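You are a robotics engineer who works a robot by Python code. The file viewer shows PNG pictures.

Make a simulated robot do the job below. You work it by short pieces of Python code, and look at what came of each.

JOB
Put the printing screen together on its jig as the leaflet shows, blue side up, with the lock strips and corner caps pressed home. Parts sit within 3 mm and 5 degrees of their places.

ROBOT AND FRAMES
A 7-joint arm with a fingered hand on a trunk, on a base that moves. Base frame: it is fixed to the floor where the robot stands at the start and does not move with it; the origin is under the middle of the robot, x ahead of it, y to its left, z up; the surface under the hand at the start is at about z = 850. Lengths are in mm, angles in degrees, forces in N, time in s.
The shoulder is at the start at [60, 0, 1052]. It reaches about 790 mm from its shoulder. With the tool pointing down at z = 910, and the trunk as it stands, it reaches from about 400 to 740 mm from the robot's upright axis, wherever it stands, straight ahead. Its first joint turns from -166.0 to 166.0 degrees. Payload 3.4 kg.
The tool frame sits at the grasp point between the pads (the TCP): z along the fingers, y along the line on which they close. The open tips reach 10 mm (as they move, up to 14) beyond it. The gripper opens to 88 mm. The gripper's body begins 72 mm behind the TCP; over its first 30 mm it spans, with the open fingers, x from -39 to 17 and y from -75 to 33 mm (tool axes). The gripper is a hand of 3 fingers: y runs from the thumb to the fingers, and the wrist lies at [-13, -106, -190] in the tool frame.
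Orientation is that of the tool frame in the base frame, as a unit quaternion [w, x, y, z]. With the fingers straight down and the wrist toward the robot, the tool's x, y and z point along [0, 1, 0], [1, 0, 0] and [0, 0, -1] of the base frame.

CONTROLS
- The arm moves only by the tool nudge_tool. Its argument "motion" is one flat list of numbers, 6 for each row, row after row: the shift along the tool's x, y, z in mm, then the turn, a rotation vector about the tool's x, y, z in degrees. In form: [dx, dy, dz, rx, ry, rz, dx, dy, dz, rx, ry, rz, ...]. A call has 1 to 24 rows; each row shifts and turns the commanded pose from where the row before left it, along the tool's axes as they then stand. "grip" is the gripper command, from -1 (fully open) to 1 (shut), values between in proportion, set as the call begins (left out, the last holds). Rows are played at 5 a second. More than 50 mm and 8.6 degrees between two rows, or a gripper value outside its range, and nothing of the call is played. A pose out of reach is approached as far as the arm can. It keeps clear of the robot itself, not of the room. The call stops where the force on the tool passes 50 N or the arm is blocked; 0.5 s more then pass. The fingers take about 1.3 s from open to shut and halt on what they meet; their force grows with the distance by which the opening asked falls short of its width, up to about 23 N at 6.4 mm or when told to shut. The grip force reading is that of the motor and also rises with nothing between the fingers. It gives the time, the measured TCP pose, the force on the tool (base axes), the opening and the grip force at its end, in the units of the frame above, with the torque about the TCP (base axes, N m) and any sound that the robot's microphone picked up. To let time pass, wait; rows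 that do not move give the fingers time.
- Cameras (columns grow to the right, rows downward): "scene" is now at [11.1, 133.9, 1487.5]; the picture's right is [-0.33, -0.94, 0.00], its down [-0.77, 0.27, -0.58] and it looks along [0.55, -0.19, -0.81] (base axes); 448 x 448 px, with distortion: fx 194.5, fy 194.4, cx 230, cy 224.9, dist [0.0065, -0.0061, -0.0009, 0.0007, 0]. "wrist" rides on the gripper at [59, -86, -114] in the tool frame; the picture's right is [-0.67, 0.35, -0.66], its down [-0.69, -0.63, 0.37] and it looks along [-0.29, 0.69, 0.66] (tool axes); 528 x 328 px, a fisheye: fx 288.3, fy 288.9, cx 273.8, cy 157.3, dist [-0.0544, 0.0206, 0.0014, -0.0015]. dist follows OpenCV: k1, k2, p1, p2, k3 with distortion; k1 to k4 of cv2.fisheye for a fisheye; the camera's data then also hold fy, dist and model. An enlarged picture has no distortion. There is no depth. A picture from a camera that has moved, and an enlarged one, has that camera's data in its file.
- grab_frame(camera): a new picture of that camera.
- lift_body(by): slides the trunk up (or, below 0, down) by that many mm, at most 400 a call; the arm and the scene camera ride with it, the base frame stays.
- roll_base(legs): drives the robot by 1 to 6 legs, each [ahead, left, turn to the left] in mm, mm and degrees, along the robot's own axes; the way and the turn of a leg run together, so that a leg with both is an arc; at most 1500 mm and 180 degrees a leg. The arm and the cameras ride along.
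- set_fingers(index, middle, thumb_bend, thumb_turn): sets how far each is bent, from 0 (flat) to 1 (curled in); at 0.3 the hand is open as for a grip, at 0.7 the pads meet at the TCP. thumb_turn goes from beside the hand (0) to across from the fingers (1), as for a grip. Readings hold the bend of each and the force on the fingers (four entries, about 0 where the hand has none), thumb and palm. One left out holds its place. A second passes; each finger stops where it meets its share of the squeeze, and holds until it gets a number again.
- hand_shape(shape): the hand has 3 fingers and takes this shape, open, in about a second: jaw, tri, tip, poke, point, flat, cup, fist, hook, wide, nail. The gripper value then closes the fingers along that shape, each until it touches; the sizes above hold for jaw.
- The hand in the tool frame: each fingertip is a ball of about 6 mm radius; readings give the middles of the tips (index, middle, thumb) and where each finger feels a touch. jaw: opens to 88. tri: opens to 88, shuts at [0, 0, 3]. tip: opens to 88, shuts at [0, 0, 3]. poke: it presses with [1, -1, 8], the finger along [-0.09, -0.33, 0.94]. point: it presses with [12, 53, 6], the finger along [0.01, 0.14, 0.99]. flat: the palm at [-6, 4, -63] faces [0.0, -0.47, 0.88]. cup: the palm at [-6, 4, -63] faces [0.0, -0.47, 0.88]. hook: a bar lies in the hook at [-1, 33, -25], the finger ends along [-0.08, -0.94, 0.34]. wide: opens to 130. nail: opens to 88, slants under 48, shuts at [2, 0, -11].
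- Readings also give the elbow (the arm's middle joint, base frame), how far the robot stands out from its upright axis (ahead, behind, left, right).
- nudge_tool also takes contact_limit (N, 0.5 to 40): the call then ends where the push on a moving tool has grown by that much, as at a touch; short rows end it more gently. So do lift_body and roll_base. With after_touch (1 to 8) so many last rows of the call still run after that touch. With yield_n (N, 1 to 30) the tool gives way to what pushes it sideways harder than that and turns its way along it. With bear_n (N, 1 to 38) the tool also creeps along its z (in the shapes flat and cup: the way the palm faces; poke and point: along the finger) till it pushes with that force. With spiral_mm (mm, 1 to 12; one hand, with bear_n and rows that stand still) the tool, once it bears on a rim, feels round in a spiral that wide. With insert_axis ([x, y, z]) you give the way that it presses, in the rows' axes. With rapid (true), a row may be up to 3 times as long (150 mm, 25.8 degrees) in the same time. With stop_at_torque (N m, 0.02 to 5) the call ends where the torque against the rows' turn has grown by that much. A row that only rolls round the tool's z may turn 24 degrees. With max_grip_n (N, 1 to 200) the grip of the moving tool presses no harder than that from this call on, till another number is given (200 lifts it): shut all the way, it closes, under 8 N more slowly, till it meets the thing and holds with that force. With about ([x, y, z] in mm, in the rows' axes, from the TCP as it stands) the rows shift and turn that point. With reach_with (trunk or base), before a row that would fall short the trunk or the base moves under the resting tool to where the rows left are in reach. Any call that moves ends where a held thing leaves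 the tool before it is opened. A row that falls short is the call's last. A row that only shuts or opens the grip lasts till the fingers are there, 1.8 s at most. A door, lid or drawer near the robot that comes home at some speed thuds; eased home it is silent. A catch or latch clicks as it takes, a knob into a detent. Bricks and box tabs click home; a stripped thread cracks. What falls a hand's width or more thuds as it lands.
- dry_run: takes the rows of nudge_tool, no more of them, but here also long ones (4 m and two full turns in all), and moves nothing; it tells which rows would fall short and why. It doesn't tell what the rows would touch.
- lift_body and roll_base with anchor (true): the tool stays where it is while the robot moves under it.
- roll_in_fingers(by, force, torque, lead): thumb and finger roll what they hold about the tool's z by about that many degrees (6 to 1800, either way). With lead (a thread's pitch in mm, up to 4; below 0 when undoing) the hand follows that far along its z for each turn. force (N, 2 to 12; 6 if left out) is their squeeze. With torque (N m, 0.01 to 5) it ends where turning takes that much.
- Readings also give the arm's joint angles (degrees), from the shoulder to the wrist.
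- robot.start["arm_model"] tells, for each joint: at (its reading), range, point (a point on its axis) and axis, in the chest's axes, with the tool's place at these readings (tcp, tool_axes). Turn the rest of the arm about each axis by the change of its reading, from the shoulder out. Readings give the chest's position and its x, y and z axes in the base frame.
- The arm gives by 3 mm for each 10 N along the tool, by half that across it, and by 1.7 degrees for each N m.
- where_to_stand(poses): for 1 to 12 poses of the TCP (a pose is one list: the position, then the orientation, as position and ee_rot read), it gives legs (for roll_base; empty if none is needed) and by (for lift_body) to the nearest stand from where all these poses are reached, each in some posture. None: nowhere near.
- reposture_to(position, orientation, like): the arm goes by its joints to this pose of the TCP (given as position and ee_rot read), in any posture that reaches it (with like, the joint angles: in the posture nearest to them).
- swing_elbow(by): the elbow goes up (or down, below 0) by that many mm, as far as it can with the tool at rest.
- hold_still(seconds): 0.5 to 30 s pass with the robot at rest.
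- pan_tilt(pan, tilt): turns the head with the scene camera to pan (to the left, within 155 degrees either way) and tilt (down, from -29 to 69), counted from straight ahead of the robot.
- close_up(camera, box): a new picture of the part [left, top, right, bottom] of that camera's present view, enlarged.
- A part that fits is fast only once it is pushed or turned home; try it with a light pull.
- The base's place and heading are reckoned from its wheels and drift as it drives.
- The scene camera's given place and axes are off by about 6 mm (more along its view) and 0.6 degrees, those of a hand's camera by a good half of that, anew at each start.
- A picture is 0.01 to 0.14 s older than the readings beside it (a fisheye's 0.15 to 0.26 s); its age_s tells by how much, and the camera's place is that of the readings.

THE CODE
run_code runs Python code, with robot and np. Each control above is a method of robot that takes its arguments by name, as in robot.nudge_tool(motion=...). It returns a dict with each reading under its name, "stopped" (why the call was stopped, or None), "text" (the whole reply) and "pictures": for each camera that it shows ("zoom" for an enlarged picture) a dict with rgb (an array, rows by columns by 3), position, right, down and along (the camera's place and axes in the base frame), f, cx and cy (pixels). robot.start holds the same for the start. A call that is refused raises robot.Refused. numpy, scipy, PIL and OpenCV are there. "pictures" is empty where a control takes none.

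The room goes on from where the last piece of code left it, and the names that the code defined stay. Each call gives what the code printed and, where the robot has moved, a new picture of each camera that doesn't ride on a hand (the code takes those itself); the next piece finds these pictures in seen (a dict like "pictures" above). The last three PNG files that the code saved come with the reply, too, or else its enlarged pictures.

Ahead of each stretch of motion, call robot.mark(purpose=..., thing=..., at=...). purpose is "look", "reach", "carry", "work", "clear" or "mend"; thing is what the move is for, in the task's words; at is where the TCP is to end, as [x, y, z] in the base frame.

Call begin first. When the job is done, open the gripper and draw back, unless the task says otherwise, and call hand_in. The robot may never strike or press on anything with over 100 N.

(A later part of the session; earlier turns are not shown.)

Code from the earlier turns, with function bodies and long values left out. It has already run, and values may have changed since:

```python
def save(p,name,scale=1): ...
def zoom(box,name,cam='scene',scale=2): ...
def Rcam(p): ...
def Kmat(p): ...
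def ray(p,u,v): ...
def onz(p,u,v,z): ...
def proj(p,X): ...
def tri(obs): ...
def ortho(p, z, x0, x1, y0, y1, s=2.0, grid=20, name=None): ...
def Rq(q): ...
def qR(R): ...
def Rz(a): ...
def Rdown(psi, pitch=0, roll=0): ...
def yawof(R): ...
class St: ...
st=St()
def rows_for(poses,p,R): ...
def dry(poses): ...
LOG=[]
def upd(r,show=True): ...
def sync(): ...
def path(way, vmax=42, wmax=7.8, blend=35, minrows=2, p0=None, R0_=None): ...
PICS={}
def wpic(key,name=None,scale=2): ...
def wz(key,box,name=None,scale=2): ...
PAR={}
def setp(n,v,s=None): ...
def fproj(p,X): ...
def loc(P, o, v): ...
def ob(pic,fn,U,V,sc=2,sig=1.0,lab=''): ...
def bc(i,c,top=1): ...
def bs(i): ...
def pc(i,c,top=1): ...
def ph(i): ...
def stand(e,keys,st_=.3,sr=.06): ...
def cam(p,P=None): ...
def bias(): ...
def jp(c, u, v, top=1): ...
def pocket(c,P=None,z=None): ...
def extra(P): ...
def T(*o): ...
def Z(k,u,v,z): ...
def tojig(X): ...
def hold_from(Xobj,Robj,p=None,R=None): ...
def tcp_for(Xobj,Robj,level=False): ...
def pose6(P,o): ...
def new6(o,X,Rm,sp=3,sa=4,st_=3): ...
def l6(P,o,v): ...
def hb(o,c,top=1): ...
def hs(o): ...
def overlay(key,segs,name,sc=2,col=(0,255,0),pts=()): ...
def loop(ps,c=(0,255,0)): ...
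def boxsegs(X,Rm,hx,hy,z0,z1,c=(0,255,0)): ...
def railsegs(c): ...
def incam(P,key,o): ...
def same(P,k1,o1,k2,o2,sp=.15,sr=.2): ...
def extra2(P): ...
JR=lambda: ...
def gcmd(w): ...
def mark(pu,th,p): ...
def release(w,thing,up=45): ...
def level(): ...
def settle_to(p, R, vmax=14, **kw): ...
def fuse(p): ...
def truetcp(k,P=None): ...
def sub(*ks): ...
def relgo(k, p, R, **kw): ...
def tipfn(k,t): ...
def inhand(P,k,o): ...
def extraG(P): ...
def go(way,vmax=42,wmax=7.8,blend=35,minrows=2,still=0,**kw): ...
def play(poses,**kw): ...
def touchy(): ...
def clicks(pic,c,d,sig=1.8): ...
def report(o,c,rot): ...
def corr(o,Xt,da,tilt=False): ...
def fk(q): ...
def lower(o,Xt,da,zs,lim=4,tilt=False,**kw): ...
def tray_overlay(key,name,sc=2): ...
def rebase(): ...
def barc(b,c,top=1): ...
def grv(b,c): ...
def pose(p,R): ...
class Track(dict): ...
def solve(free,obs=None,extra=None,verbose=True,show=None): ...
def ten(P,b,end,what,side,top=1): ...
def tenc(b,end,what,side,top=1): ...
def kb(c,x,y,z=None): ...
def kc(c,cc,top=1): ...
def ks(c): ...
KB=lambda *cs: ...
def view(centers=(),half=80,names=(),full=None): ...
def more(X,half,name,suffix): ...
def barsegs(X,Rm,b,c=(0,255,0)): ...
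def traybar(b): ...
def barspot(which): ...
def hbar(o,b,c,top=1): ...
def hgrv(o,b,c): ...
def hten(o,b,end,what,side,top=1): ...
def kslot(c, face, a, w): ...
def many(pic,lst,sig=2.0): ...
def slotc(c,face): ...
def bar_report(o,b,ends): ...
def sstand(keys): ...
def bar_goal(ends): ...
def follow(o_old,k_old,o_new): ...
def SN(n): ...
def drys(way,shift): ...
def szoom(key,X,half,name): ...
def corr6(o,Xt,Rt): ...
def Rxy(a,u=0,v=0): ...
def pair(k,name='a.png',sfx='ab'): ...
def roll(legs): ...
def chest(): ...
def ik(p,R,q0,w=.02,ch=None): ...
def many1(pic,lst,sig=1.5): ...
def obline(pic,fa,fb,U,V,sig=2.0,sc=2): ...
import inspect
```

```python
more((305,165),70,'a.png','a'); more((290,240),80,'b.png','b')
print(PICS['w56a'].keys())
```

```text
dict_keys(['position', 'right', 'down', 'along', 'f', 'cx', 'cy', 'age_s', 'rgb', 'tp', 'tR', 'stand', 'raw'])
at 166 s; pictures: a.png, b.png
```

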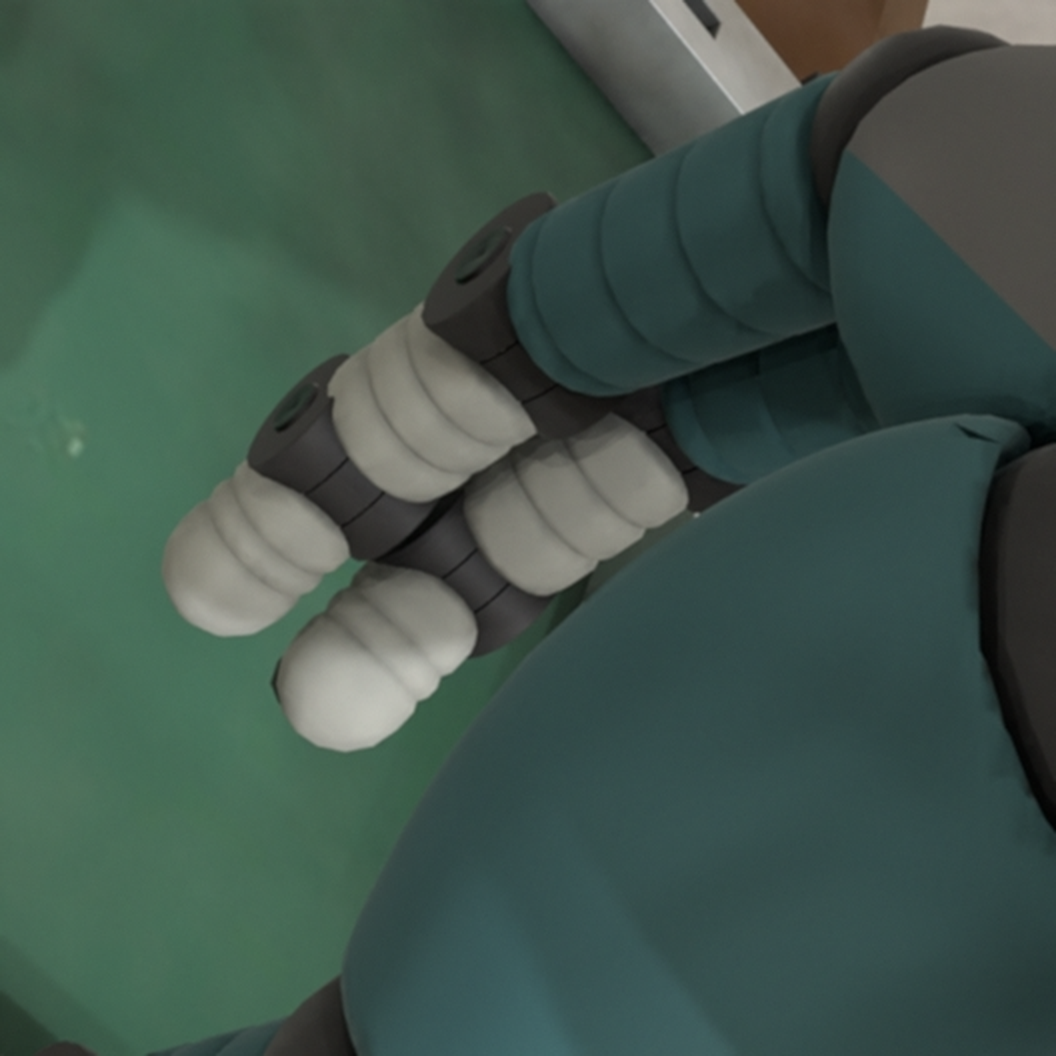

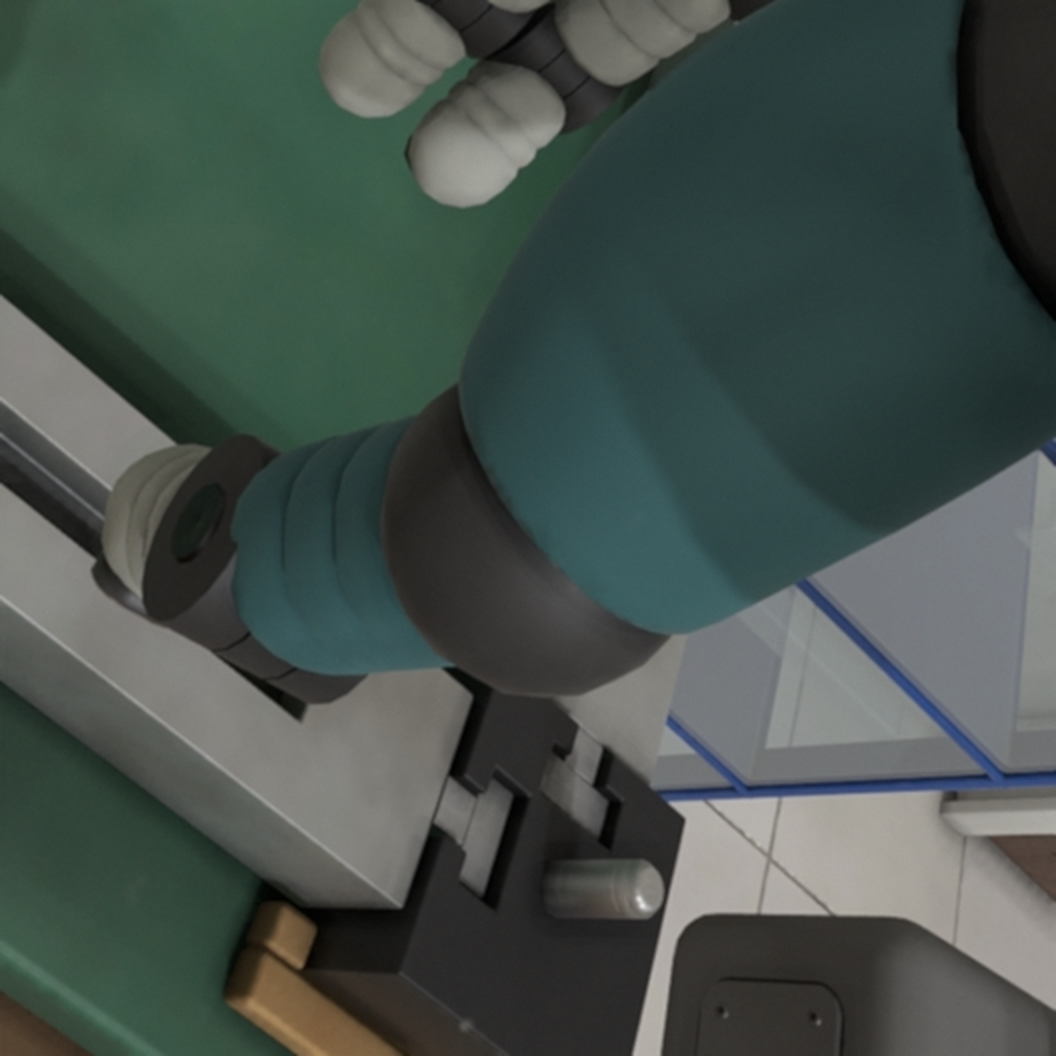

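```python
def toolray(k,U,V):
    c=cam(PICS[k]); tp,tR=truetcp(k.rstrip('abcdefg'))
    u=(U+.5)/2-.5;v=(V+.5)/2-.5
    d=c['right']*(u-c['cx'])/c['f']+c['down']*(v-c['cy'])/c['f']+c['along']
    return tR.T@(c['position']-tp), tR.T@d
def onx(k,U,V,x):
    o,d=toolray(k,U,V); return o+d*(x-o[0])/d[0]
for nm,k,U,V,xs in [('tip','w56a',228,570,(4.6,)),('tipM','w56a',345,685,(-8.9,)),('DIP pin','w56a',293,408,(12,14,16)),('PIP pin','w56a',482,255,(14,16,18)),('DIPc','w56a',350,460,(5,7,9)),('PIPc','w56a',535,318,(7,9,11)),('thIP pin','w56b',198,522,(7,9,11)),('thMCP','w56b',550,530,(0,3,6))]:
    print(nm,[onx(k,U,V,x).round(1).tolist() for x in xs])
print([ (l['gripper_width'],l['bend'],l['fingertips']) for l in LOG[::12]])
```

```text
tip [[4.6, 26.1, 4.4]]
tipM [[-8.9, 24.3, 2.4]]
DIP pin [[12.0, 31.8, -8.1], [14.0, 26.6, -12.9], [16.0, 21.3, -17.7]]
PIP pin [[14.0, 34.6, -29.6], [16.0, 28.9, -33.6], [18.0, 23.3, -37.6]]
DIPc [[5.0, 33.4, -7.3], [7.0, 28.8, -11.4], [9.0, 24.2, -15.6]]
PIPc [[7.0, 36.1, -28.4], [9.0, 31.2, -31.8], [11.0, 26.3, -35.3]]
thIP pin [[7.0, -34.3, -13.9], [9.0, -36.3, -18.0], [11.0, -38.3, -22.0]]
thMCP [[0.0, -34.6, -42.9], [3.0, -37.2, -46.7], [6.0, -39.8, -50.4]]
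[(77.8, [0.36, 0.36, 0.33, 0.98], [[4.5, 43.0, 3.5], [-8.7, 43.6, 3.0], [-0.4, -43.5, 2.9]]), (35.7, [0.54, 0.54, 0.55, 1.0], [[4.9, 24.0, 2.8], [-9.5, 24.4, 3.2], [-0.3, -27.8, 2.4]]), (28.9, [0.58, 0.57, 0.55, 1.0], [[5.1, 20.1, 2.1], [-9.0, 20.4, 2.8], [1.1, -25.3, 3.4]]), (39.3, [0.52, 0.52, 0.51, 1.0], [[4.7, 25.7, 2.8], [-10.3, 25.9, 3.7], [0.2, -26.5, 2.2]]), (19.7, [0.61, 0.61, 0.57, 1.0], [[4.4, 16.1, 4.4], [-10.1, 15.8, 3.1], [0.4, -20.5, 1.8]]), (35.3, [0.53, 0.54, 0.54, 1.0], [[4.8, 24.6, 4.1], [-9.5, 23.3, 3.5], [-0.4, -24.6, 2.5]]), (38.7, [0.52, 0.52, 0.52, 1.0], [[4.7, 26.1, 3.1], [-9.6, 25.1, 2.6], [-0.8, -27.0, 2.8]])]
at 166 s; pictures: none, as the robot has not moved
```

```python
save(PICS['u1'],'a.png',2);save(PICS['u2'],'b.png',2);save(PICS['M2'],'c.png',2)
for k in ['u1','u2','u3','u4','M1','M2','w4b','w15b']: print(k,np.round(PICS[k]['position']),PICS[k].get('stand'),PICS[k].get('kind'))
```

```text
u1 [  28.  265. 1419.] None s
u2 [  28.  265. 1419.] None s
u3 [  28.  265. 1419.] None s
u4 [  28.  265. 1419.] None s
M1 [  11.  135. 1487.] None s
M2 [  11.  135. 1487.] None s
w4b [ 662.  132. 1029.] e4 None
w15b [ 620. -166. 1014.] e15 None
at 166 s; pictures: a.png, b.png, c.png
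```

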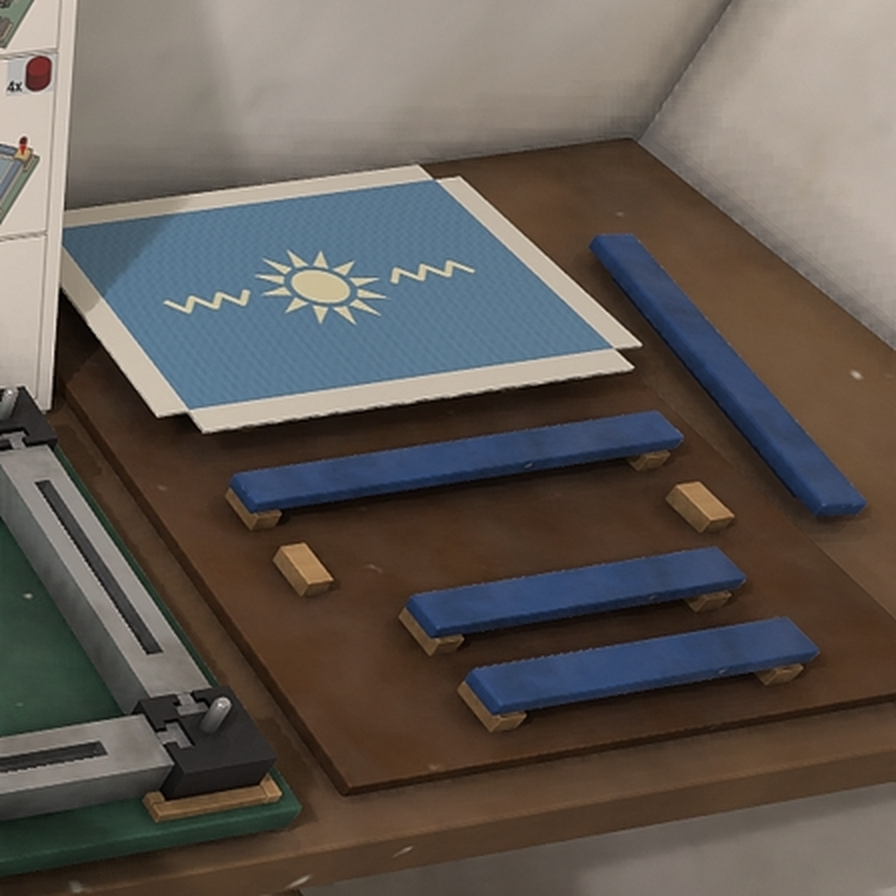

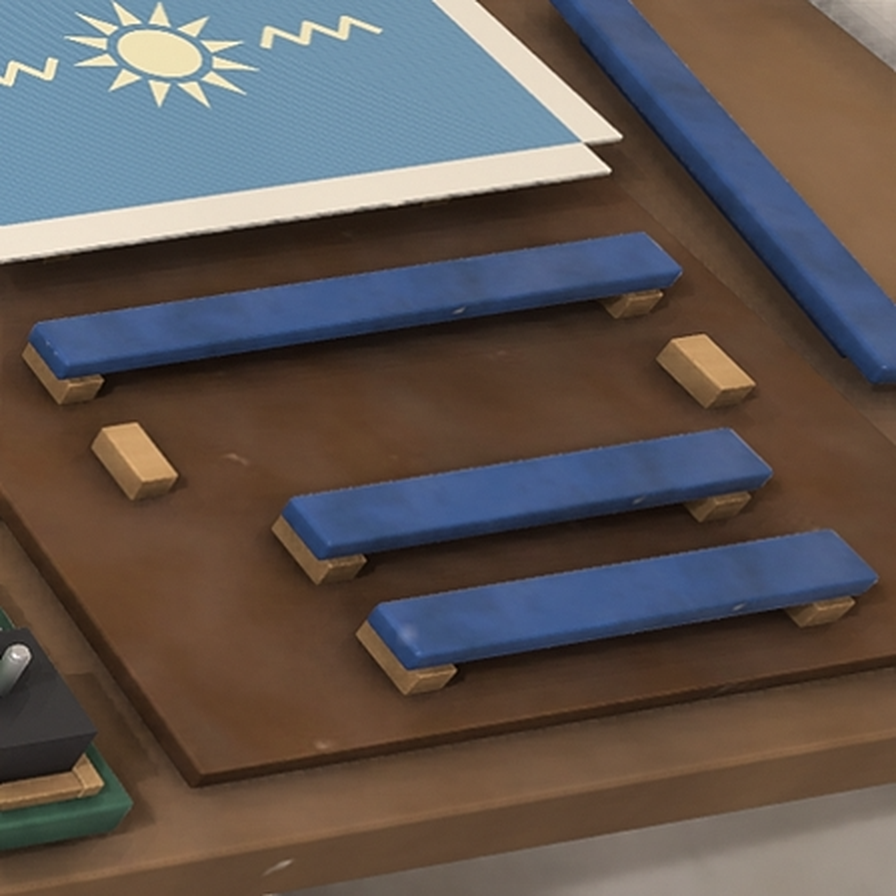

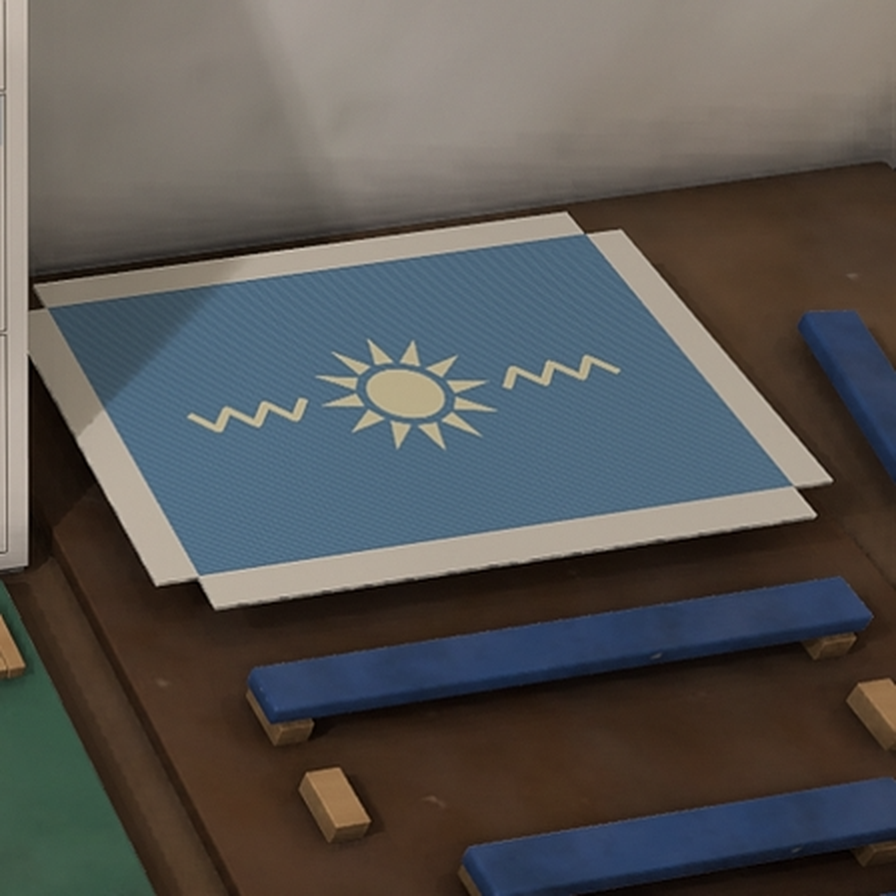

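```python
def TJ(*o):
    r=T(*o); X=r[0] if isinstance(r,tuple) else r
    return np.round(tojig(X),1), (np.round(r[1],1) if isinstance(r,tuple) else None)
print('S1 far-left top',TJ(('M1',181,486),('u1',234,474),('w4b',518,690)))
print('S1 near-left top',TJ(('M1',196,517),('u1',253,503),('w4b',577,764)))
print('S1 far-right top',TJ(('M1',602,420),('u1',660,411),('w4b',639,413),('w15b',863,488)))
print('S1 near-right top',TJ(('M1',624,447),('u1',683,435),('w4b',680,465),('w15b',907,548)))
print('S2 far-left',TJ(('M1',333,613),('u1',411,595),('w4b',756,948)))
print('S2 far-right',TJ(('M1',638,563),('u1',720,547),('w4b',803,713)))
print('S2 near-right',TJ(('M1',662,594),('u1',747,577),('w4b',839,764)))
print('S3 far-right',TJ(('M1',695,637),('u1',788,617),('w4b',884,838)))
print('S4 near-right',TJ(('M1',795,515),('u1',865,505),('w4b',754,560),('w15b',996,610)))
print('S4 near-left',TJ(('M1',754,521),('u1',823,511),('w4b',736,574),('w15b',976,627)))
print('rest top far-left',TJ(('M1',220,559),('u1',282,546),('w4b',585,855)))
print('rest top far-right',TJ(('M1',243,556),('u1',304,543),('w4b',614,843)))
print('mesh NL blue',TJ(('M1',142,420),('u1',188,411),('w4b',425,513),('w15b',505,837)))
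print('mesh NR blue',TJ(('M1',567,355),('u1',613,349),('w4b',578,269),('w15b',783,332)))
print('mesh hem NR',TJ(('M1',584,376),('u1',634,369),('w4b',608,318),('w15b',819,385)))
print('mesh hem NL',TJ(('M1',153,442),('u1',203,432),('w4b',467,578)))
```

```text
S1 far-left top (array([  61.1, -263. ,  874.2]), array([1. , 1.1, 0.5]))
S1 near-left top (array([  38.2, -261.5,  874.9]), array([1.3, 1.3, 0.7]))
S1 far-right top (array([  59.8, -509.5,  874.9]), array([0.2, 0.9, 1.3, 1.1]))
S1 near-right top (array([  38.4, -508.3,  875.8]), array([1.2, 1.2, 1. , 1.1]))
S2 far-left (array([ -38.7, -302.7,  873.6]), array([0.5, 1. , 1.2]))
S2 far-right (array([ -40.4, -469.3,  875.2]), array([0.1, 0.7, 0.8]))
S2 near-right (array([ -61.5, -469.2,  875.1]), array([0.5, 0.5, 0.1]))
S3 far-right (array([ -90.2, -468.9,  874.9]), array([0.5, 1. , 0.9]))
S4 near-right (array([ -17.6, -581.2,  863.7]), array([0.5, 0.4, 1.6, 1.4]))
S4 near-left (array([ -13.7, -562.7,  860.2]), array([1. , 0.7, 1.1, 1.4]))
rest top far-left (array([  16.2, -269.9,  862.8]), array([0.4, 0.8, 0.6]))
rest top far-right (array([  12.4, -279. ,  866.9]), array([1. , 1. , 0.6]))
mesh NL blue (array([ 106.8, -257.7,  881.3]), array([0.7, 0.9, 0.3, 0.5]))
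mesh NR blue (array([ 106.9, -512. ,  881.2]), array([0.9, 1. , 0.4, 0.5]))
mesh hem NR (array([  89.3, -512.5,  880.7]), array([0.8, 0.8, 0.4, 0.5]))
mesh hem NL (array([  89.8, -257.5,  880.5]), array([0.6, 0.6, 0.1]))
at 166 s; pictures: none, as the robot has not moved
```

```python
S=dict(robot.grab_frame(camera='scene')['pictures']['scene'],kind='s'); PICS['s56']=S
save(S,'a.png',2)
PICS['v1']=dict(zoom([260,220,448,448],'b.png'),kind='s')
im=ortho(cam(S),0,-500,700,-900,500,s=0.7,grid=100,name='c.png')
```

```text
at 166 s; pictures: a.png, b.png, c.png
```

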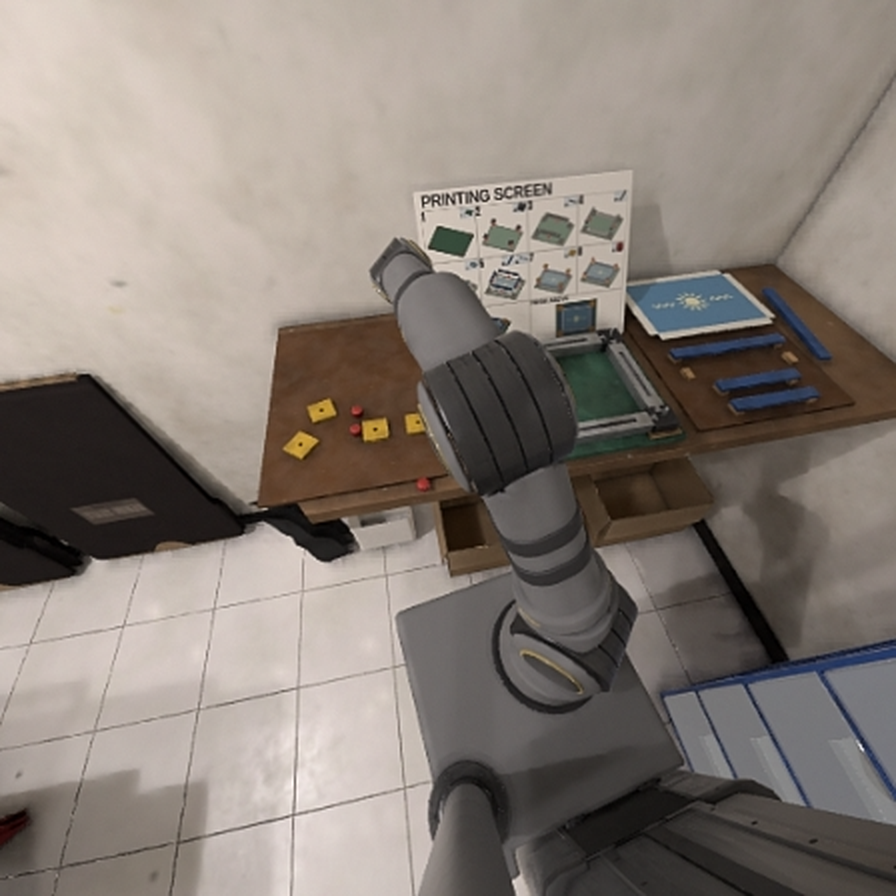

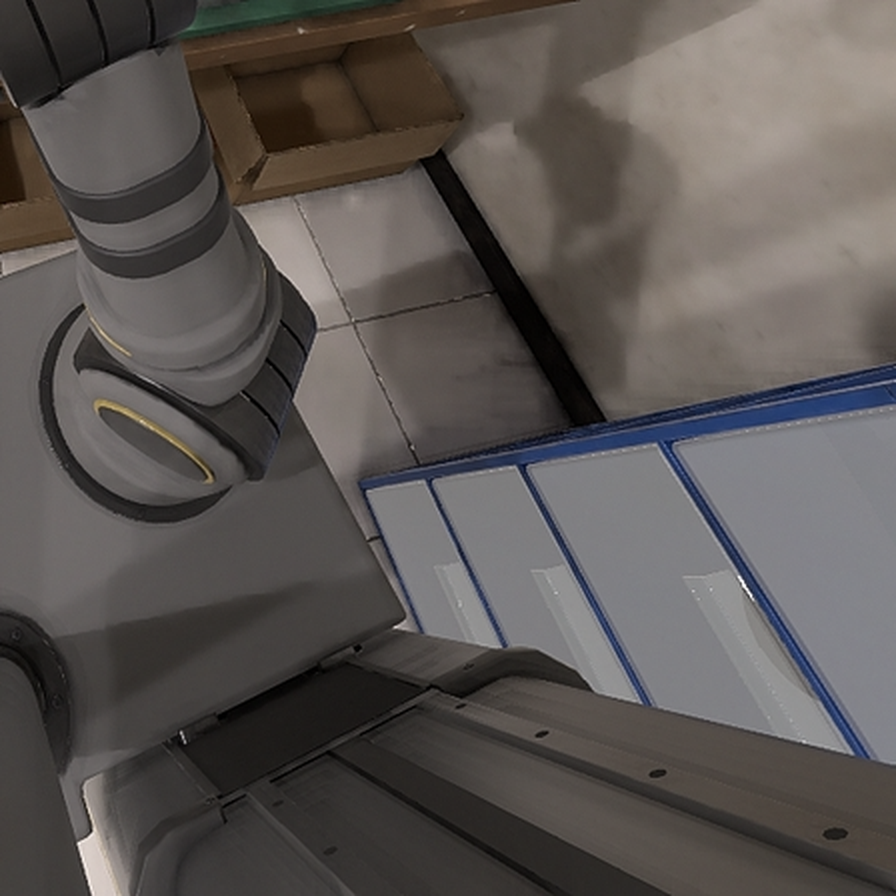

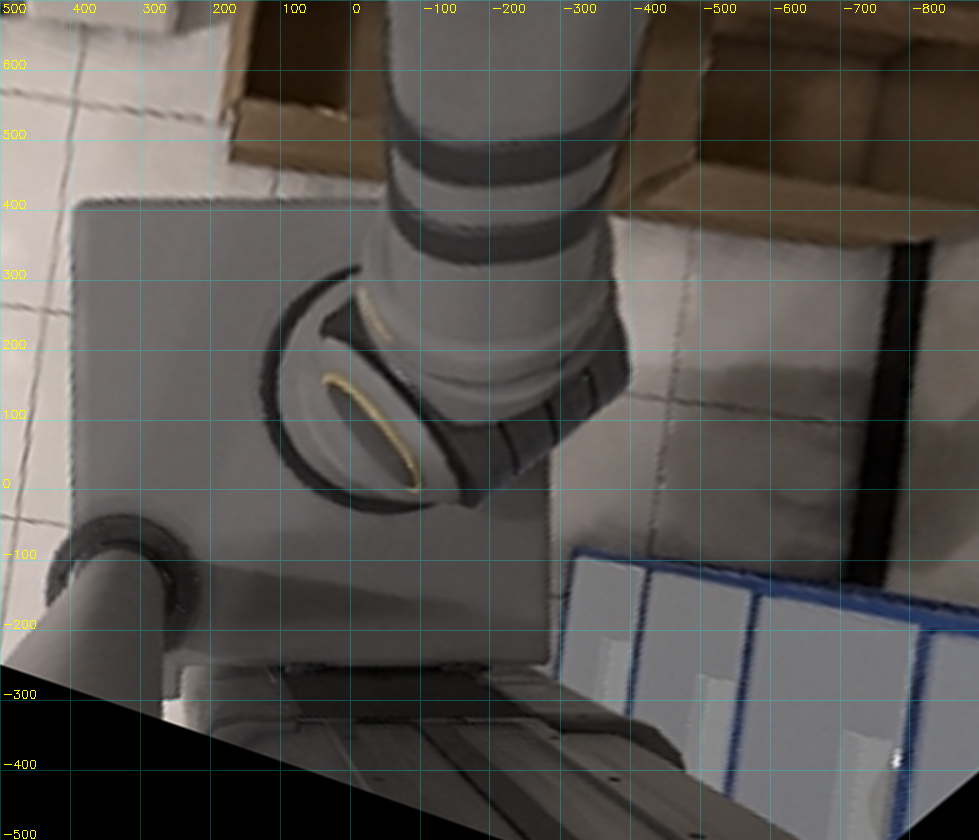

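```python
res=[]
for k,p in PICS.items():
    if re.fullmatch(r'w\d+',k) if 're' in globals() else __import__('re').fullmatch(r'w\d+',k):
        c=cam(p); 
        for X in ([100,-240,250],[-85,-315,0]):
            d=np.array(X)-c['position']; q=proj(c,X)[0]
            if d@c['along']>0 and 0<q[0]<528 and 0<q[1]<328: res.append((k,X[0],q.round().tolist(),round(yawof(p['tR']))))
print(res)
print(robot.start['text'][:1500])
```

```text
[('w4', 100, [268.0, 263.0], -96), ('w4', -85, [266.0, 272.0], -96), ('w5', 100, [271.0, 260.0], -96), ('w5', -85, [268.0, 269.0], -96), ('w6', 100, [272.0, 260.0], -96), ('w6', -85, [269.0, 269.0], -96), ('w7', 100, [272.0, 259.0], -97), ('w7', -85, [269.0, 268.0], -97), ('w15', -85, [241.0, 321.0], -98), ('w16', -85, [243.0, 318.0], -99), ('w17', 100, [242.0, 196.0], -98), ('w17', -85, [246.0, 219.0], -98), ('w44', 100, [206.0, 312.0], -98), ('w44', -85, [220.0, 307.0], -98), ('w46', 100, [205.0, 315.0], -97), ('w46', -85, [219.0, 310.0], -97), ('w47', 100, [206.0, 316.0], -97), ('w47', -85, [220.0, 311.0], -97), ('w48', 100, [209.0, 316.0], -97), ('w48', -85, [222.0, 311.0], -97), ('w50', 100, [245.0, 239.0], -97), ('w50', -85, [249.0, 253.0], -97), ('w51', 100, [250.0, 243.0], -97), ('w51', -85, [253.0, 257.0], -97), ('w52', 100, [246.0, 239.0], -98), ('w52', -85, [249.0, 253.0], -98), ('w53', 100, [246.0, 235.0], -99), ('w53', -85, [249.0, 249.0], -99), ('w54', 100, [247.0, 239.0], -98), ('w54', -85, [250.0, 253.0], -98), ('w55', 100, [250.0, 239.0], -98), ('w55', -85, [252.0, 253.0], -98), ('w56', 100, [237.0, 242.0], -98), ('w56', -85, [242.0, 255.0], -98)]
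time: 0.0
position: [431.2, 179.0, 1105.7]
ee_rot: [0.0, 0.707, 0.707, 0.0]
contact_force: [-0.2, -0.4, 0.9]
torque: [0.01, -0.03, 0.0]
gripper_width: 87.5
grasp_force: 0.1
shape: jaw
bend: [0.3, 0.3, 0.3, 0.97]
finger forces: [0.0, 0.0, 0.1, 0.1, 0.0, 0.1]
fingertips: [[4.5, 49.9, 2.0], [-9.2, 50.2, 2.7], [0.8, -50.1, 2.1]]
joint angles: [-27.8, -7.6, 3.8, 107.2, -23.6, 50.2, 42.1]
elbow: [59.7, 4.8, 1317.7]
trunk travel left (down, up): [-525.0, 65.0]
robot x, y, heading: [0.6, -2.2, -0.2]
stands out: [494.0, 245.0, 256.0, 236.0]
chest position: [0.0, -0.0, 1051.8]
chest axes: [[1.0, 0.0, 0.0006], [0.0, 1.0, -0.0007], [-0.0006, 0.0007, 1.0]]
head pan, tilt: [-19.3, 54.3]
at 166 s; pictures: none, as the robot has not moved
```

```python
save(PICS['w53'],'a.png',2); save(PICS['w17'],'b.png',2); more((245,265),62,'c.png','c')
```

```text
at 166 s; pictures: a.png, b.png, c.png
```

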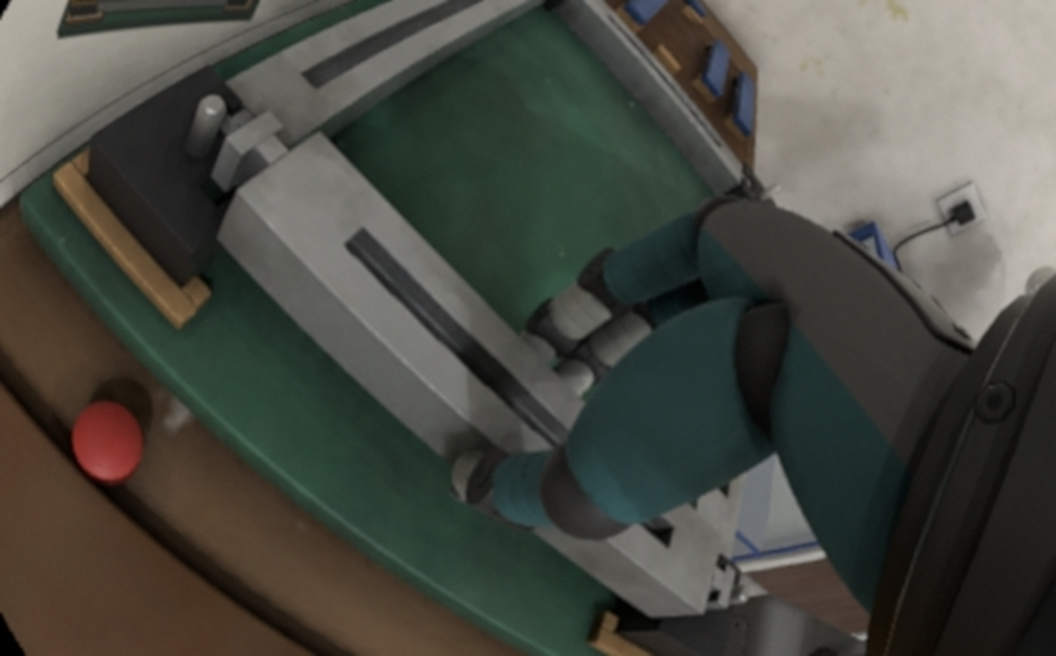

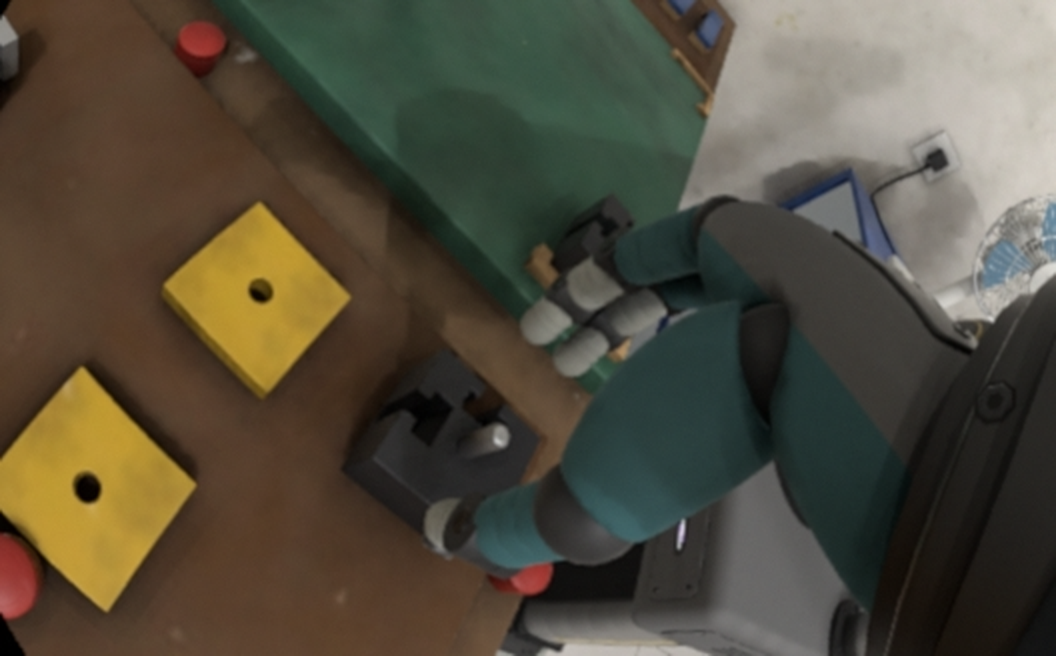

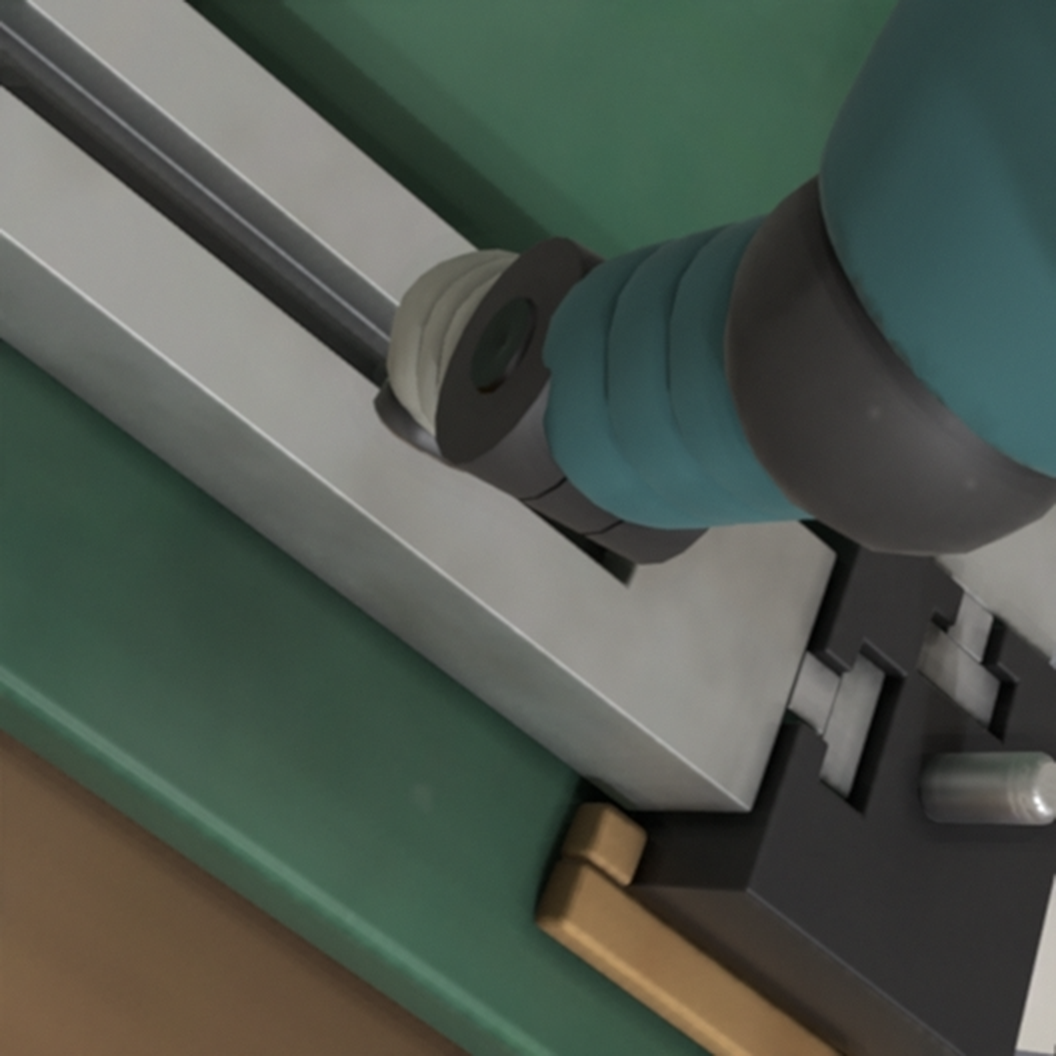

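```python
print(T(('w17',851,168),('w53',876,222)))
for z in (0,50,100): print(z,Z('v1',362,480,z).round())
for z in (600,650,700,750): print(z,Z('v1',896,372,z).round())
for z in (750,800,850,900): print(z,Z('w17',851,168,z).round(),Z('w53',876,222,z).round())
JA=PAR['j_a']
def JW(x,y,z): return loc(PAR,'j',[x,y,z])
def Rup(h,th):
    c,s=np.cos(np.radians(th)),np.sin(np.radians(th))
    z=np.array([c,0,-s]);y=np.array([-s,0,-c]);return Rz(h)@np.c_[np.cross(y,z),y,z]
def P7(p,R): return list(map(float,p))+list(map(float,qR(R)))
print(JW(95,-386,885),JW(107,-590,865))
for nm,ps in [('mesh',[P7(JW(110,-386,885),Rup(JA,47)),P7(JW(100,-386,915),Rup(JA,17))]),('S4',[P7(JW(107,-590,865),Rdown(-98))]),('S4p',[P7(JW(107,-590,865),Rdown(-98,25))]),('S1',[P7(JW(50,-386,875),Rdown(-8))])]:
    r=robot.where_to_stand(poses=ps); print(nm,r['text'])
print([ (l['robot x, y, heading'],l['stands out']) for l in LOG[::6]])
```

```text
(array([-131.3, -691.9,  879.1]), [1.8900540738177911, 1.8900540738177523])
0 [ -82. -328.    0.]
50 [ -78. -307.   50.]
100 [ -74. -286.  100.]
600 [-131. -627.  600.]
650 [-121. -573.  650.]
700 [-111. -518.  700.]
750 [-102. -463.  750.]
750 [ -675. -1558.   750.] [ -799. -1513.   750.]
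800 [ -462. -1217.   800.] [ -544. -1200.   800.]
850 [-248. -877.  850.] [-289. -886.  850.]
900 [ -34. -537.  900.] [ -34. -573.  900.]
[ 501.8 -469.5  885. ] [ 484.9 -673.2  865. ]
mesh legs: [[75.0, -225.0, 0.0], [0.0, 0.0, -15.0]]
by: -100.0
S4 legs: None
by: None
S4p legs: [[75.0, -225.0, 0.0], [0.0, 0.0, -15.0]]
by: -100.0
S1 legs: [[75.0, -225.0, 0.0], [0.0, 0.0, -15.0]]
by: -100.0
[([0.6, -2.2, -0.2], [488.0, 245.0, 503.0, 236.0]), ([0.6, -2.2, -0.2], [683.0, 245.0, 240.0, 236.0]), ([0.6, -2.2, -0.2], [432.0, 245.0, 239.0, 237.0]), ([0.6, -2.2, -0.2], [477.0, 245.0, 343.0, 236.0]), ([0.6, -2.2, -0.2], [642.0, 245.0, 239.0, 293.0]), ([0.6, -2.2, -0.2], [387.0, 245.0, 239.0, 271.0]), ([92.1, 189.9, 0.4], [701.0, 268.0, 275.0, 275.0]), ([92.1, 189.9, 0.4], [529.0, 268.0, 275.0, 332.0]), ([92.1, 189.9, 0.4], [572.0, 268.0, 275.0, 275.0]), ([15.5, 128.0, 0.0], [386.0, 270.0, 269.0, 269.0]), ([15.5, 128.0, 0.0], [393.0, 270.0, 269.0, 269.0]), ([15.5, 128.0, 0.0], [517.0, 270.0, 269.0, 403.0]), ([15.5, 128.0, 0.0], [722.0, 270.0, 269.0, 269.0]), ([15.5, 128.0, 0.0], [560.0, 270.0, 269.0, 269.0])]
at 166 s; pictures: scene
```

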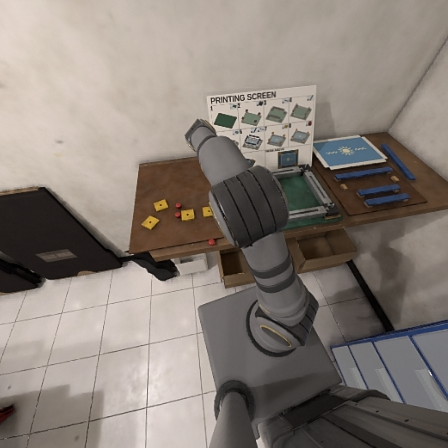

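```python
def wts(ps):
    r=robot.where_to_stand(poses=[P7(*p) for p in ps]); return r['text'].replace('\n',' ')
for nm,p in [('S4 x=70',(JW(70,-585,865),Rdown(-98))),('S4 x=30',(JW(30,-578,865),Rdown(-98))),('S4 x=0',(JW(0,-574,865),Rdown(-98))),
  ('S4 pitch10',(JW(107,-590,865),Rdown(-98,10))),
  ('y-250',(JW(0,-250,900),Rdown(-8))),('y-300',(JW(0,-300,900),Rdown(-8))),('y-330',(JW(0,-330,900),Rdown(-8))),('y-450',(JW(0,-450,900),Rdown(-8))),('y-550',(JW(0,-550,900),Rdown(-8))),('y-650',(JW(0,-650,900),Rdown(-8))),
  ('far',(JW(250,0,1100),Rdown(-8))),('left',(JW(100,800,1000),Rdown(-8))),('left2',(JW(100,1000,1000),Rdown(-8))),('back',(np.array([-900,0,1000]),Rdown(180)))]:
    print(nm,wts([p]))
```

```text
S4 x=70 legs: None by: None
S4 x=30 legs: [[75.0, -225.0, 0.0], [0.0, 0.0, -15.0]] by: -100.0
S4 x=0 legs: [[75.0, -225.0, 0.0], [0.0, 0.0, -15.0]] by: -100.0
S4 pitch10 legs: None by: None
y-250 legs: [[0.0, -75.0, 0.0]] by: 0.0
y-300 legs: [[0.0, -150.0, 0.0]] by: 0.0
y-330 legs: [[0.0, -150.0, 0.0]] by: 0.0
y-450 legs: [[0.0, -225.0, 0.0], [0.0, 0.0, -30.0]] by: 100.0
y-550 legs: [[0.0, -225.0, 0.0], [0.0, 0.0, -30.0]] by: 100.0
y-650 legs: None by: None
far legs: [[75.0, -150.0, 0.0]] by: 100.0
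left legs: [[150.0, 300.0, 0.0]] by: 100.0
left2 legs: [[225.0, 525.0, 0.0]] by: 0.0
back legs: [[-450.0, 0.0, 0.0]] by: 100.0
at 166 s; pictures: scene
```

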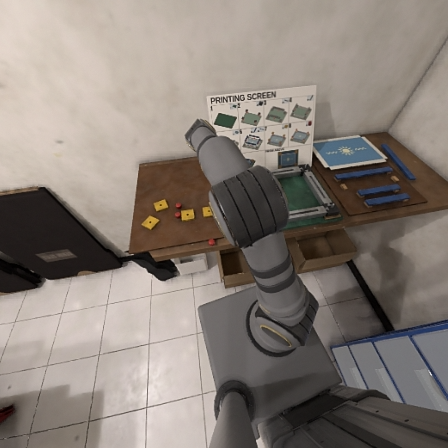

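```python
def ray(k,U,V):
    c=cam(PICS[k]); a=Z(k,U,V,0.0); o=c['position']; return o,(a-o)/np.linalg.norm(a-o)
def onyj(k,U,V,yj):
    o,d=ray(k,U,V); oj=tojig(o); dj=JR().T@d; return oj+dj*(yj-oj[1])/dj[1]
for yj in (-340,-320,-300,-280):
    print(yj,[onyj('v1',u,v,yj)[[0,2]].round().tolist() for u,v in [(366,488),(429,481),(522,466),(664,445)]], [onyj('w56b',u,v,yj)[[0,2]].round().tolist() for u,v in [(745,790),(1000,778)]])
print(tojig(np.array([-131.3,-691.9,879])))
save(PICS['w53'],'a.png',2)
PICS['s0']=dict(robot.start['pictures']['scene'],kind='s'); save(PICS['s0'],'b.png',2)
more((345,275),52,'c.png','d')
```

```text
Traceback (most recent call last):
  File "code126", line 2, in ray
    c=cam(PICS[k]); a=Z(k,U,V,0.0); o=c['position']; return o,(a-o)/np.linalg.norm(a-o)
                      ~^^^^^^^^^^^
  File "code17", line 4, in Z
    def Z(k,u,v,z): return onz(cam(PICS[k]),(u+.5)/2-.5,(v+.5)/2-.5,z)
                           ~~~^^^^^^^^^^^^^^^^^^^^^^^^^^^^^^^^^^^^^^^^
  File "code3", line 14, in onz
    d=ray(p,u,v); o=np.array(p['position'],float); return o+d*(z-o[2])/d[2]
  File "code126", line 2, in ray
    c=cam(PICS[k]); a=Z(k,U,V,0.0); o=c['position']; return o,(a-o)/np.linalg.norm(a-o)
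          ~~~~^^^
TypeError: unhashable type: 'dict'
at 166 s; pictures: none, as the robot has not moved
```

```python
import linecache,ast
src=''.join(linecache.getlines('code3'))
for n in ast.parse(src).body:
    if isinstance(n,ast.FunctionDef) and n.name=='ray': s_=ast.get_source_segment(src,n); print(s_); exec(s_,globals())
# any later redefinition?
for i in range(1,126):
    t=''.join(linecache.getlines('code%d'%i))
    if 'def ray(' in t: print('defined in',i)
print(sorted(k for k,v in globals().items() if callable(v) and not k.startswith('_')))
```

```text
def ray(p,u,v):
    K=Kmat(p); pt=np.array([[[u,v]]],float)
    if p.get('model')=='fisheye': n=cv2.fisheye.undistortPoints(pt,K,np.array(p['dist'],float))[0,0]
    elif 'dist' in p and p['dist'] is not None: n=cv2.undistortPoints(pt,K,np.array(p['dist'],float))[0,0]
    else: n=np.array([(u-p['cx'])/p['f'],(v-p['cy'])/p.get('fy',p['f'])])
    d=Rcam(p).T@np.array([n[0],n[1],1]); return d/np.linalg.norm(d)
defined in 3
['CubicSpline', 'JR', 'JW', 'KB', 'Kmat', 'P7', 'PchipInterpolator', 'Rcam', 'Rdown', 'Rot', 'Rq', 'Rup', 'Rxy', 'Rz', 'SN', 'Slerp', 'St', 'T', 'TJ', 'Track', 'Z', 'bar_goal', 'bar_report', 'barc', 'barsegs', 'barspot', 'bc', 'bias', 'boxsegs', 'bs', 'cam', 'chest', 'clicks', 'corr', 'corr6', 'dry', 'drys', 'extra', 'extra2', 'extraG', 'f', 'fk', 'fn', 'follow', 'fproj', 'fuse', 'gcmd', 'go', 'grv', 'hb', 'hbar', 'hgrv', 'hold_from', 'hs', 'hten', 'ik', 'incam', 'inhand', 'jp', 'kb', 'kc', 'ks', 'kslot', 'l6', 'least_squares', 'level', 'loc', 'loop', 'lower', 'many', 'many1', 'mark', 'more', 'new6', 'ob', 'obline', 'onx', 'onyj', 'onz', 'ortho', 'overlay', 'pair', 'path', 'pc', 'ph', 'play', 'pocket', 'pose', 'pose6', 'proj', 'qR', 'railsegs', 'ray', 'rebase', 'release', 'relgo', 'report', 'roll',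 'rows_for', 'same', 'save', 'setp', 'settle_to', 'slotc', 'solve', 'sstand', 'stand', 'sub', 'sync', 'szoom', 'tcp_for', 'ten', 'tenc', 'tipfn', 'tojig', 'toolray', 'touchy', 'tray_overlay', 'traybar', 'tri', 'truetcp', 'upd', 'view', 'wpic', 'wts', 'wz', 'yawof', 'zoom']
at 166 s; pictures: none, as the robot has not moved
```

```python
def onyj(k,U,V,yj):
    c=cam(PICS[k]); o=c['position']; d=ray(c,(U+.5)/2-.5,(V+.5)/2-.5); oj=tojig(o); dj=JR().T@d; return oj+dj*(yj-oj[1])/dj[1]
for yj in (-340,-320,-300,-280):
    print(yj,[onyj('v1',u,v,yj)[[0,2]].round().tolist() for u,v in [(366,488),(429,481),(522,466),(664,445)]], [onyj('w56b',u,v,yj)[[0,2]].round().tolist() for u,v in [(745,790),(1000,778)]])
print(tojig(np.array([-131.3,-691.9,879])))
PICS['s0']=dict(robot.start['pictures']['scene'],kind='s'); save(PICS['s0'],'b.png',2)
more((345,275),52,'c.png','d')
```

```text
-340 [[-515.0, -25.0], [-519.0, 186.0], [-518.0, 410.0], [-519.0, 631.0]] [[-912.0, 195.0], [-911.0, 419.0]]
-320 [[-514.0, 22.0], [-517.0, 226.0], [-517.0, 443.0], [-518.0, 657.0]] [[-878.0, 226.0], [-878.0, 441.0]]
-300 [[-513.0, 69.0], [-516.0, 266.0], [-516.0, 476.0], [-516.0, 682.0]] [[-844.0, 256.0], [-844.0, 464.0]]
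-280 [[-511.0, 116.0], [-515.0, 306.0], [-514.0, 508.0], [-515.0, 708.0]] [[-811.0, 287.0], [-810.0, 487.0]]
[-500.3 -695.6  879. ]
at 166 s; pictures: b.png, c.png
```

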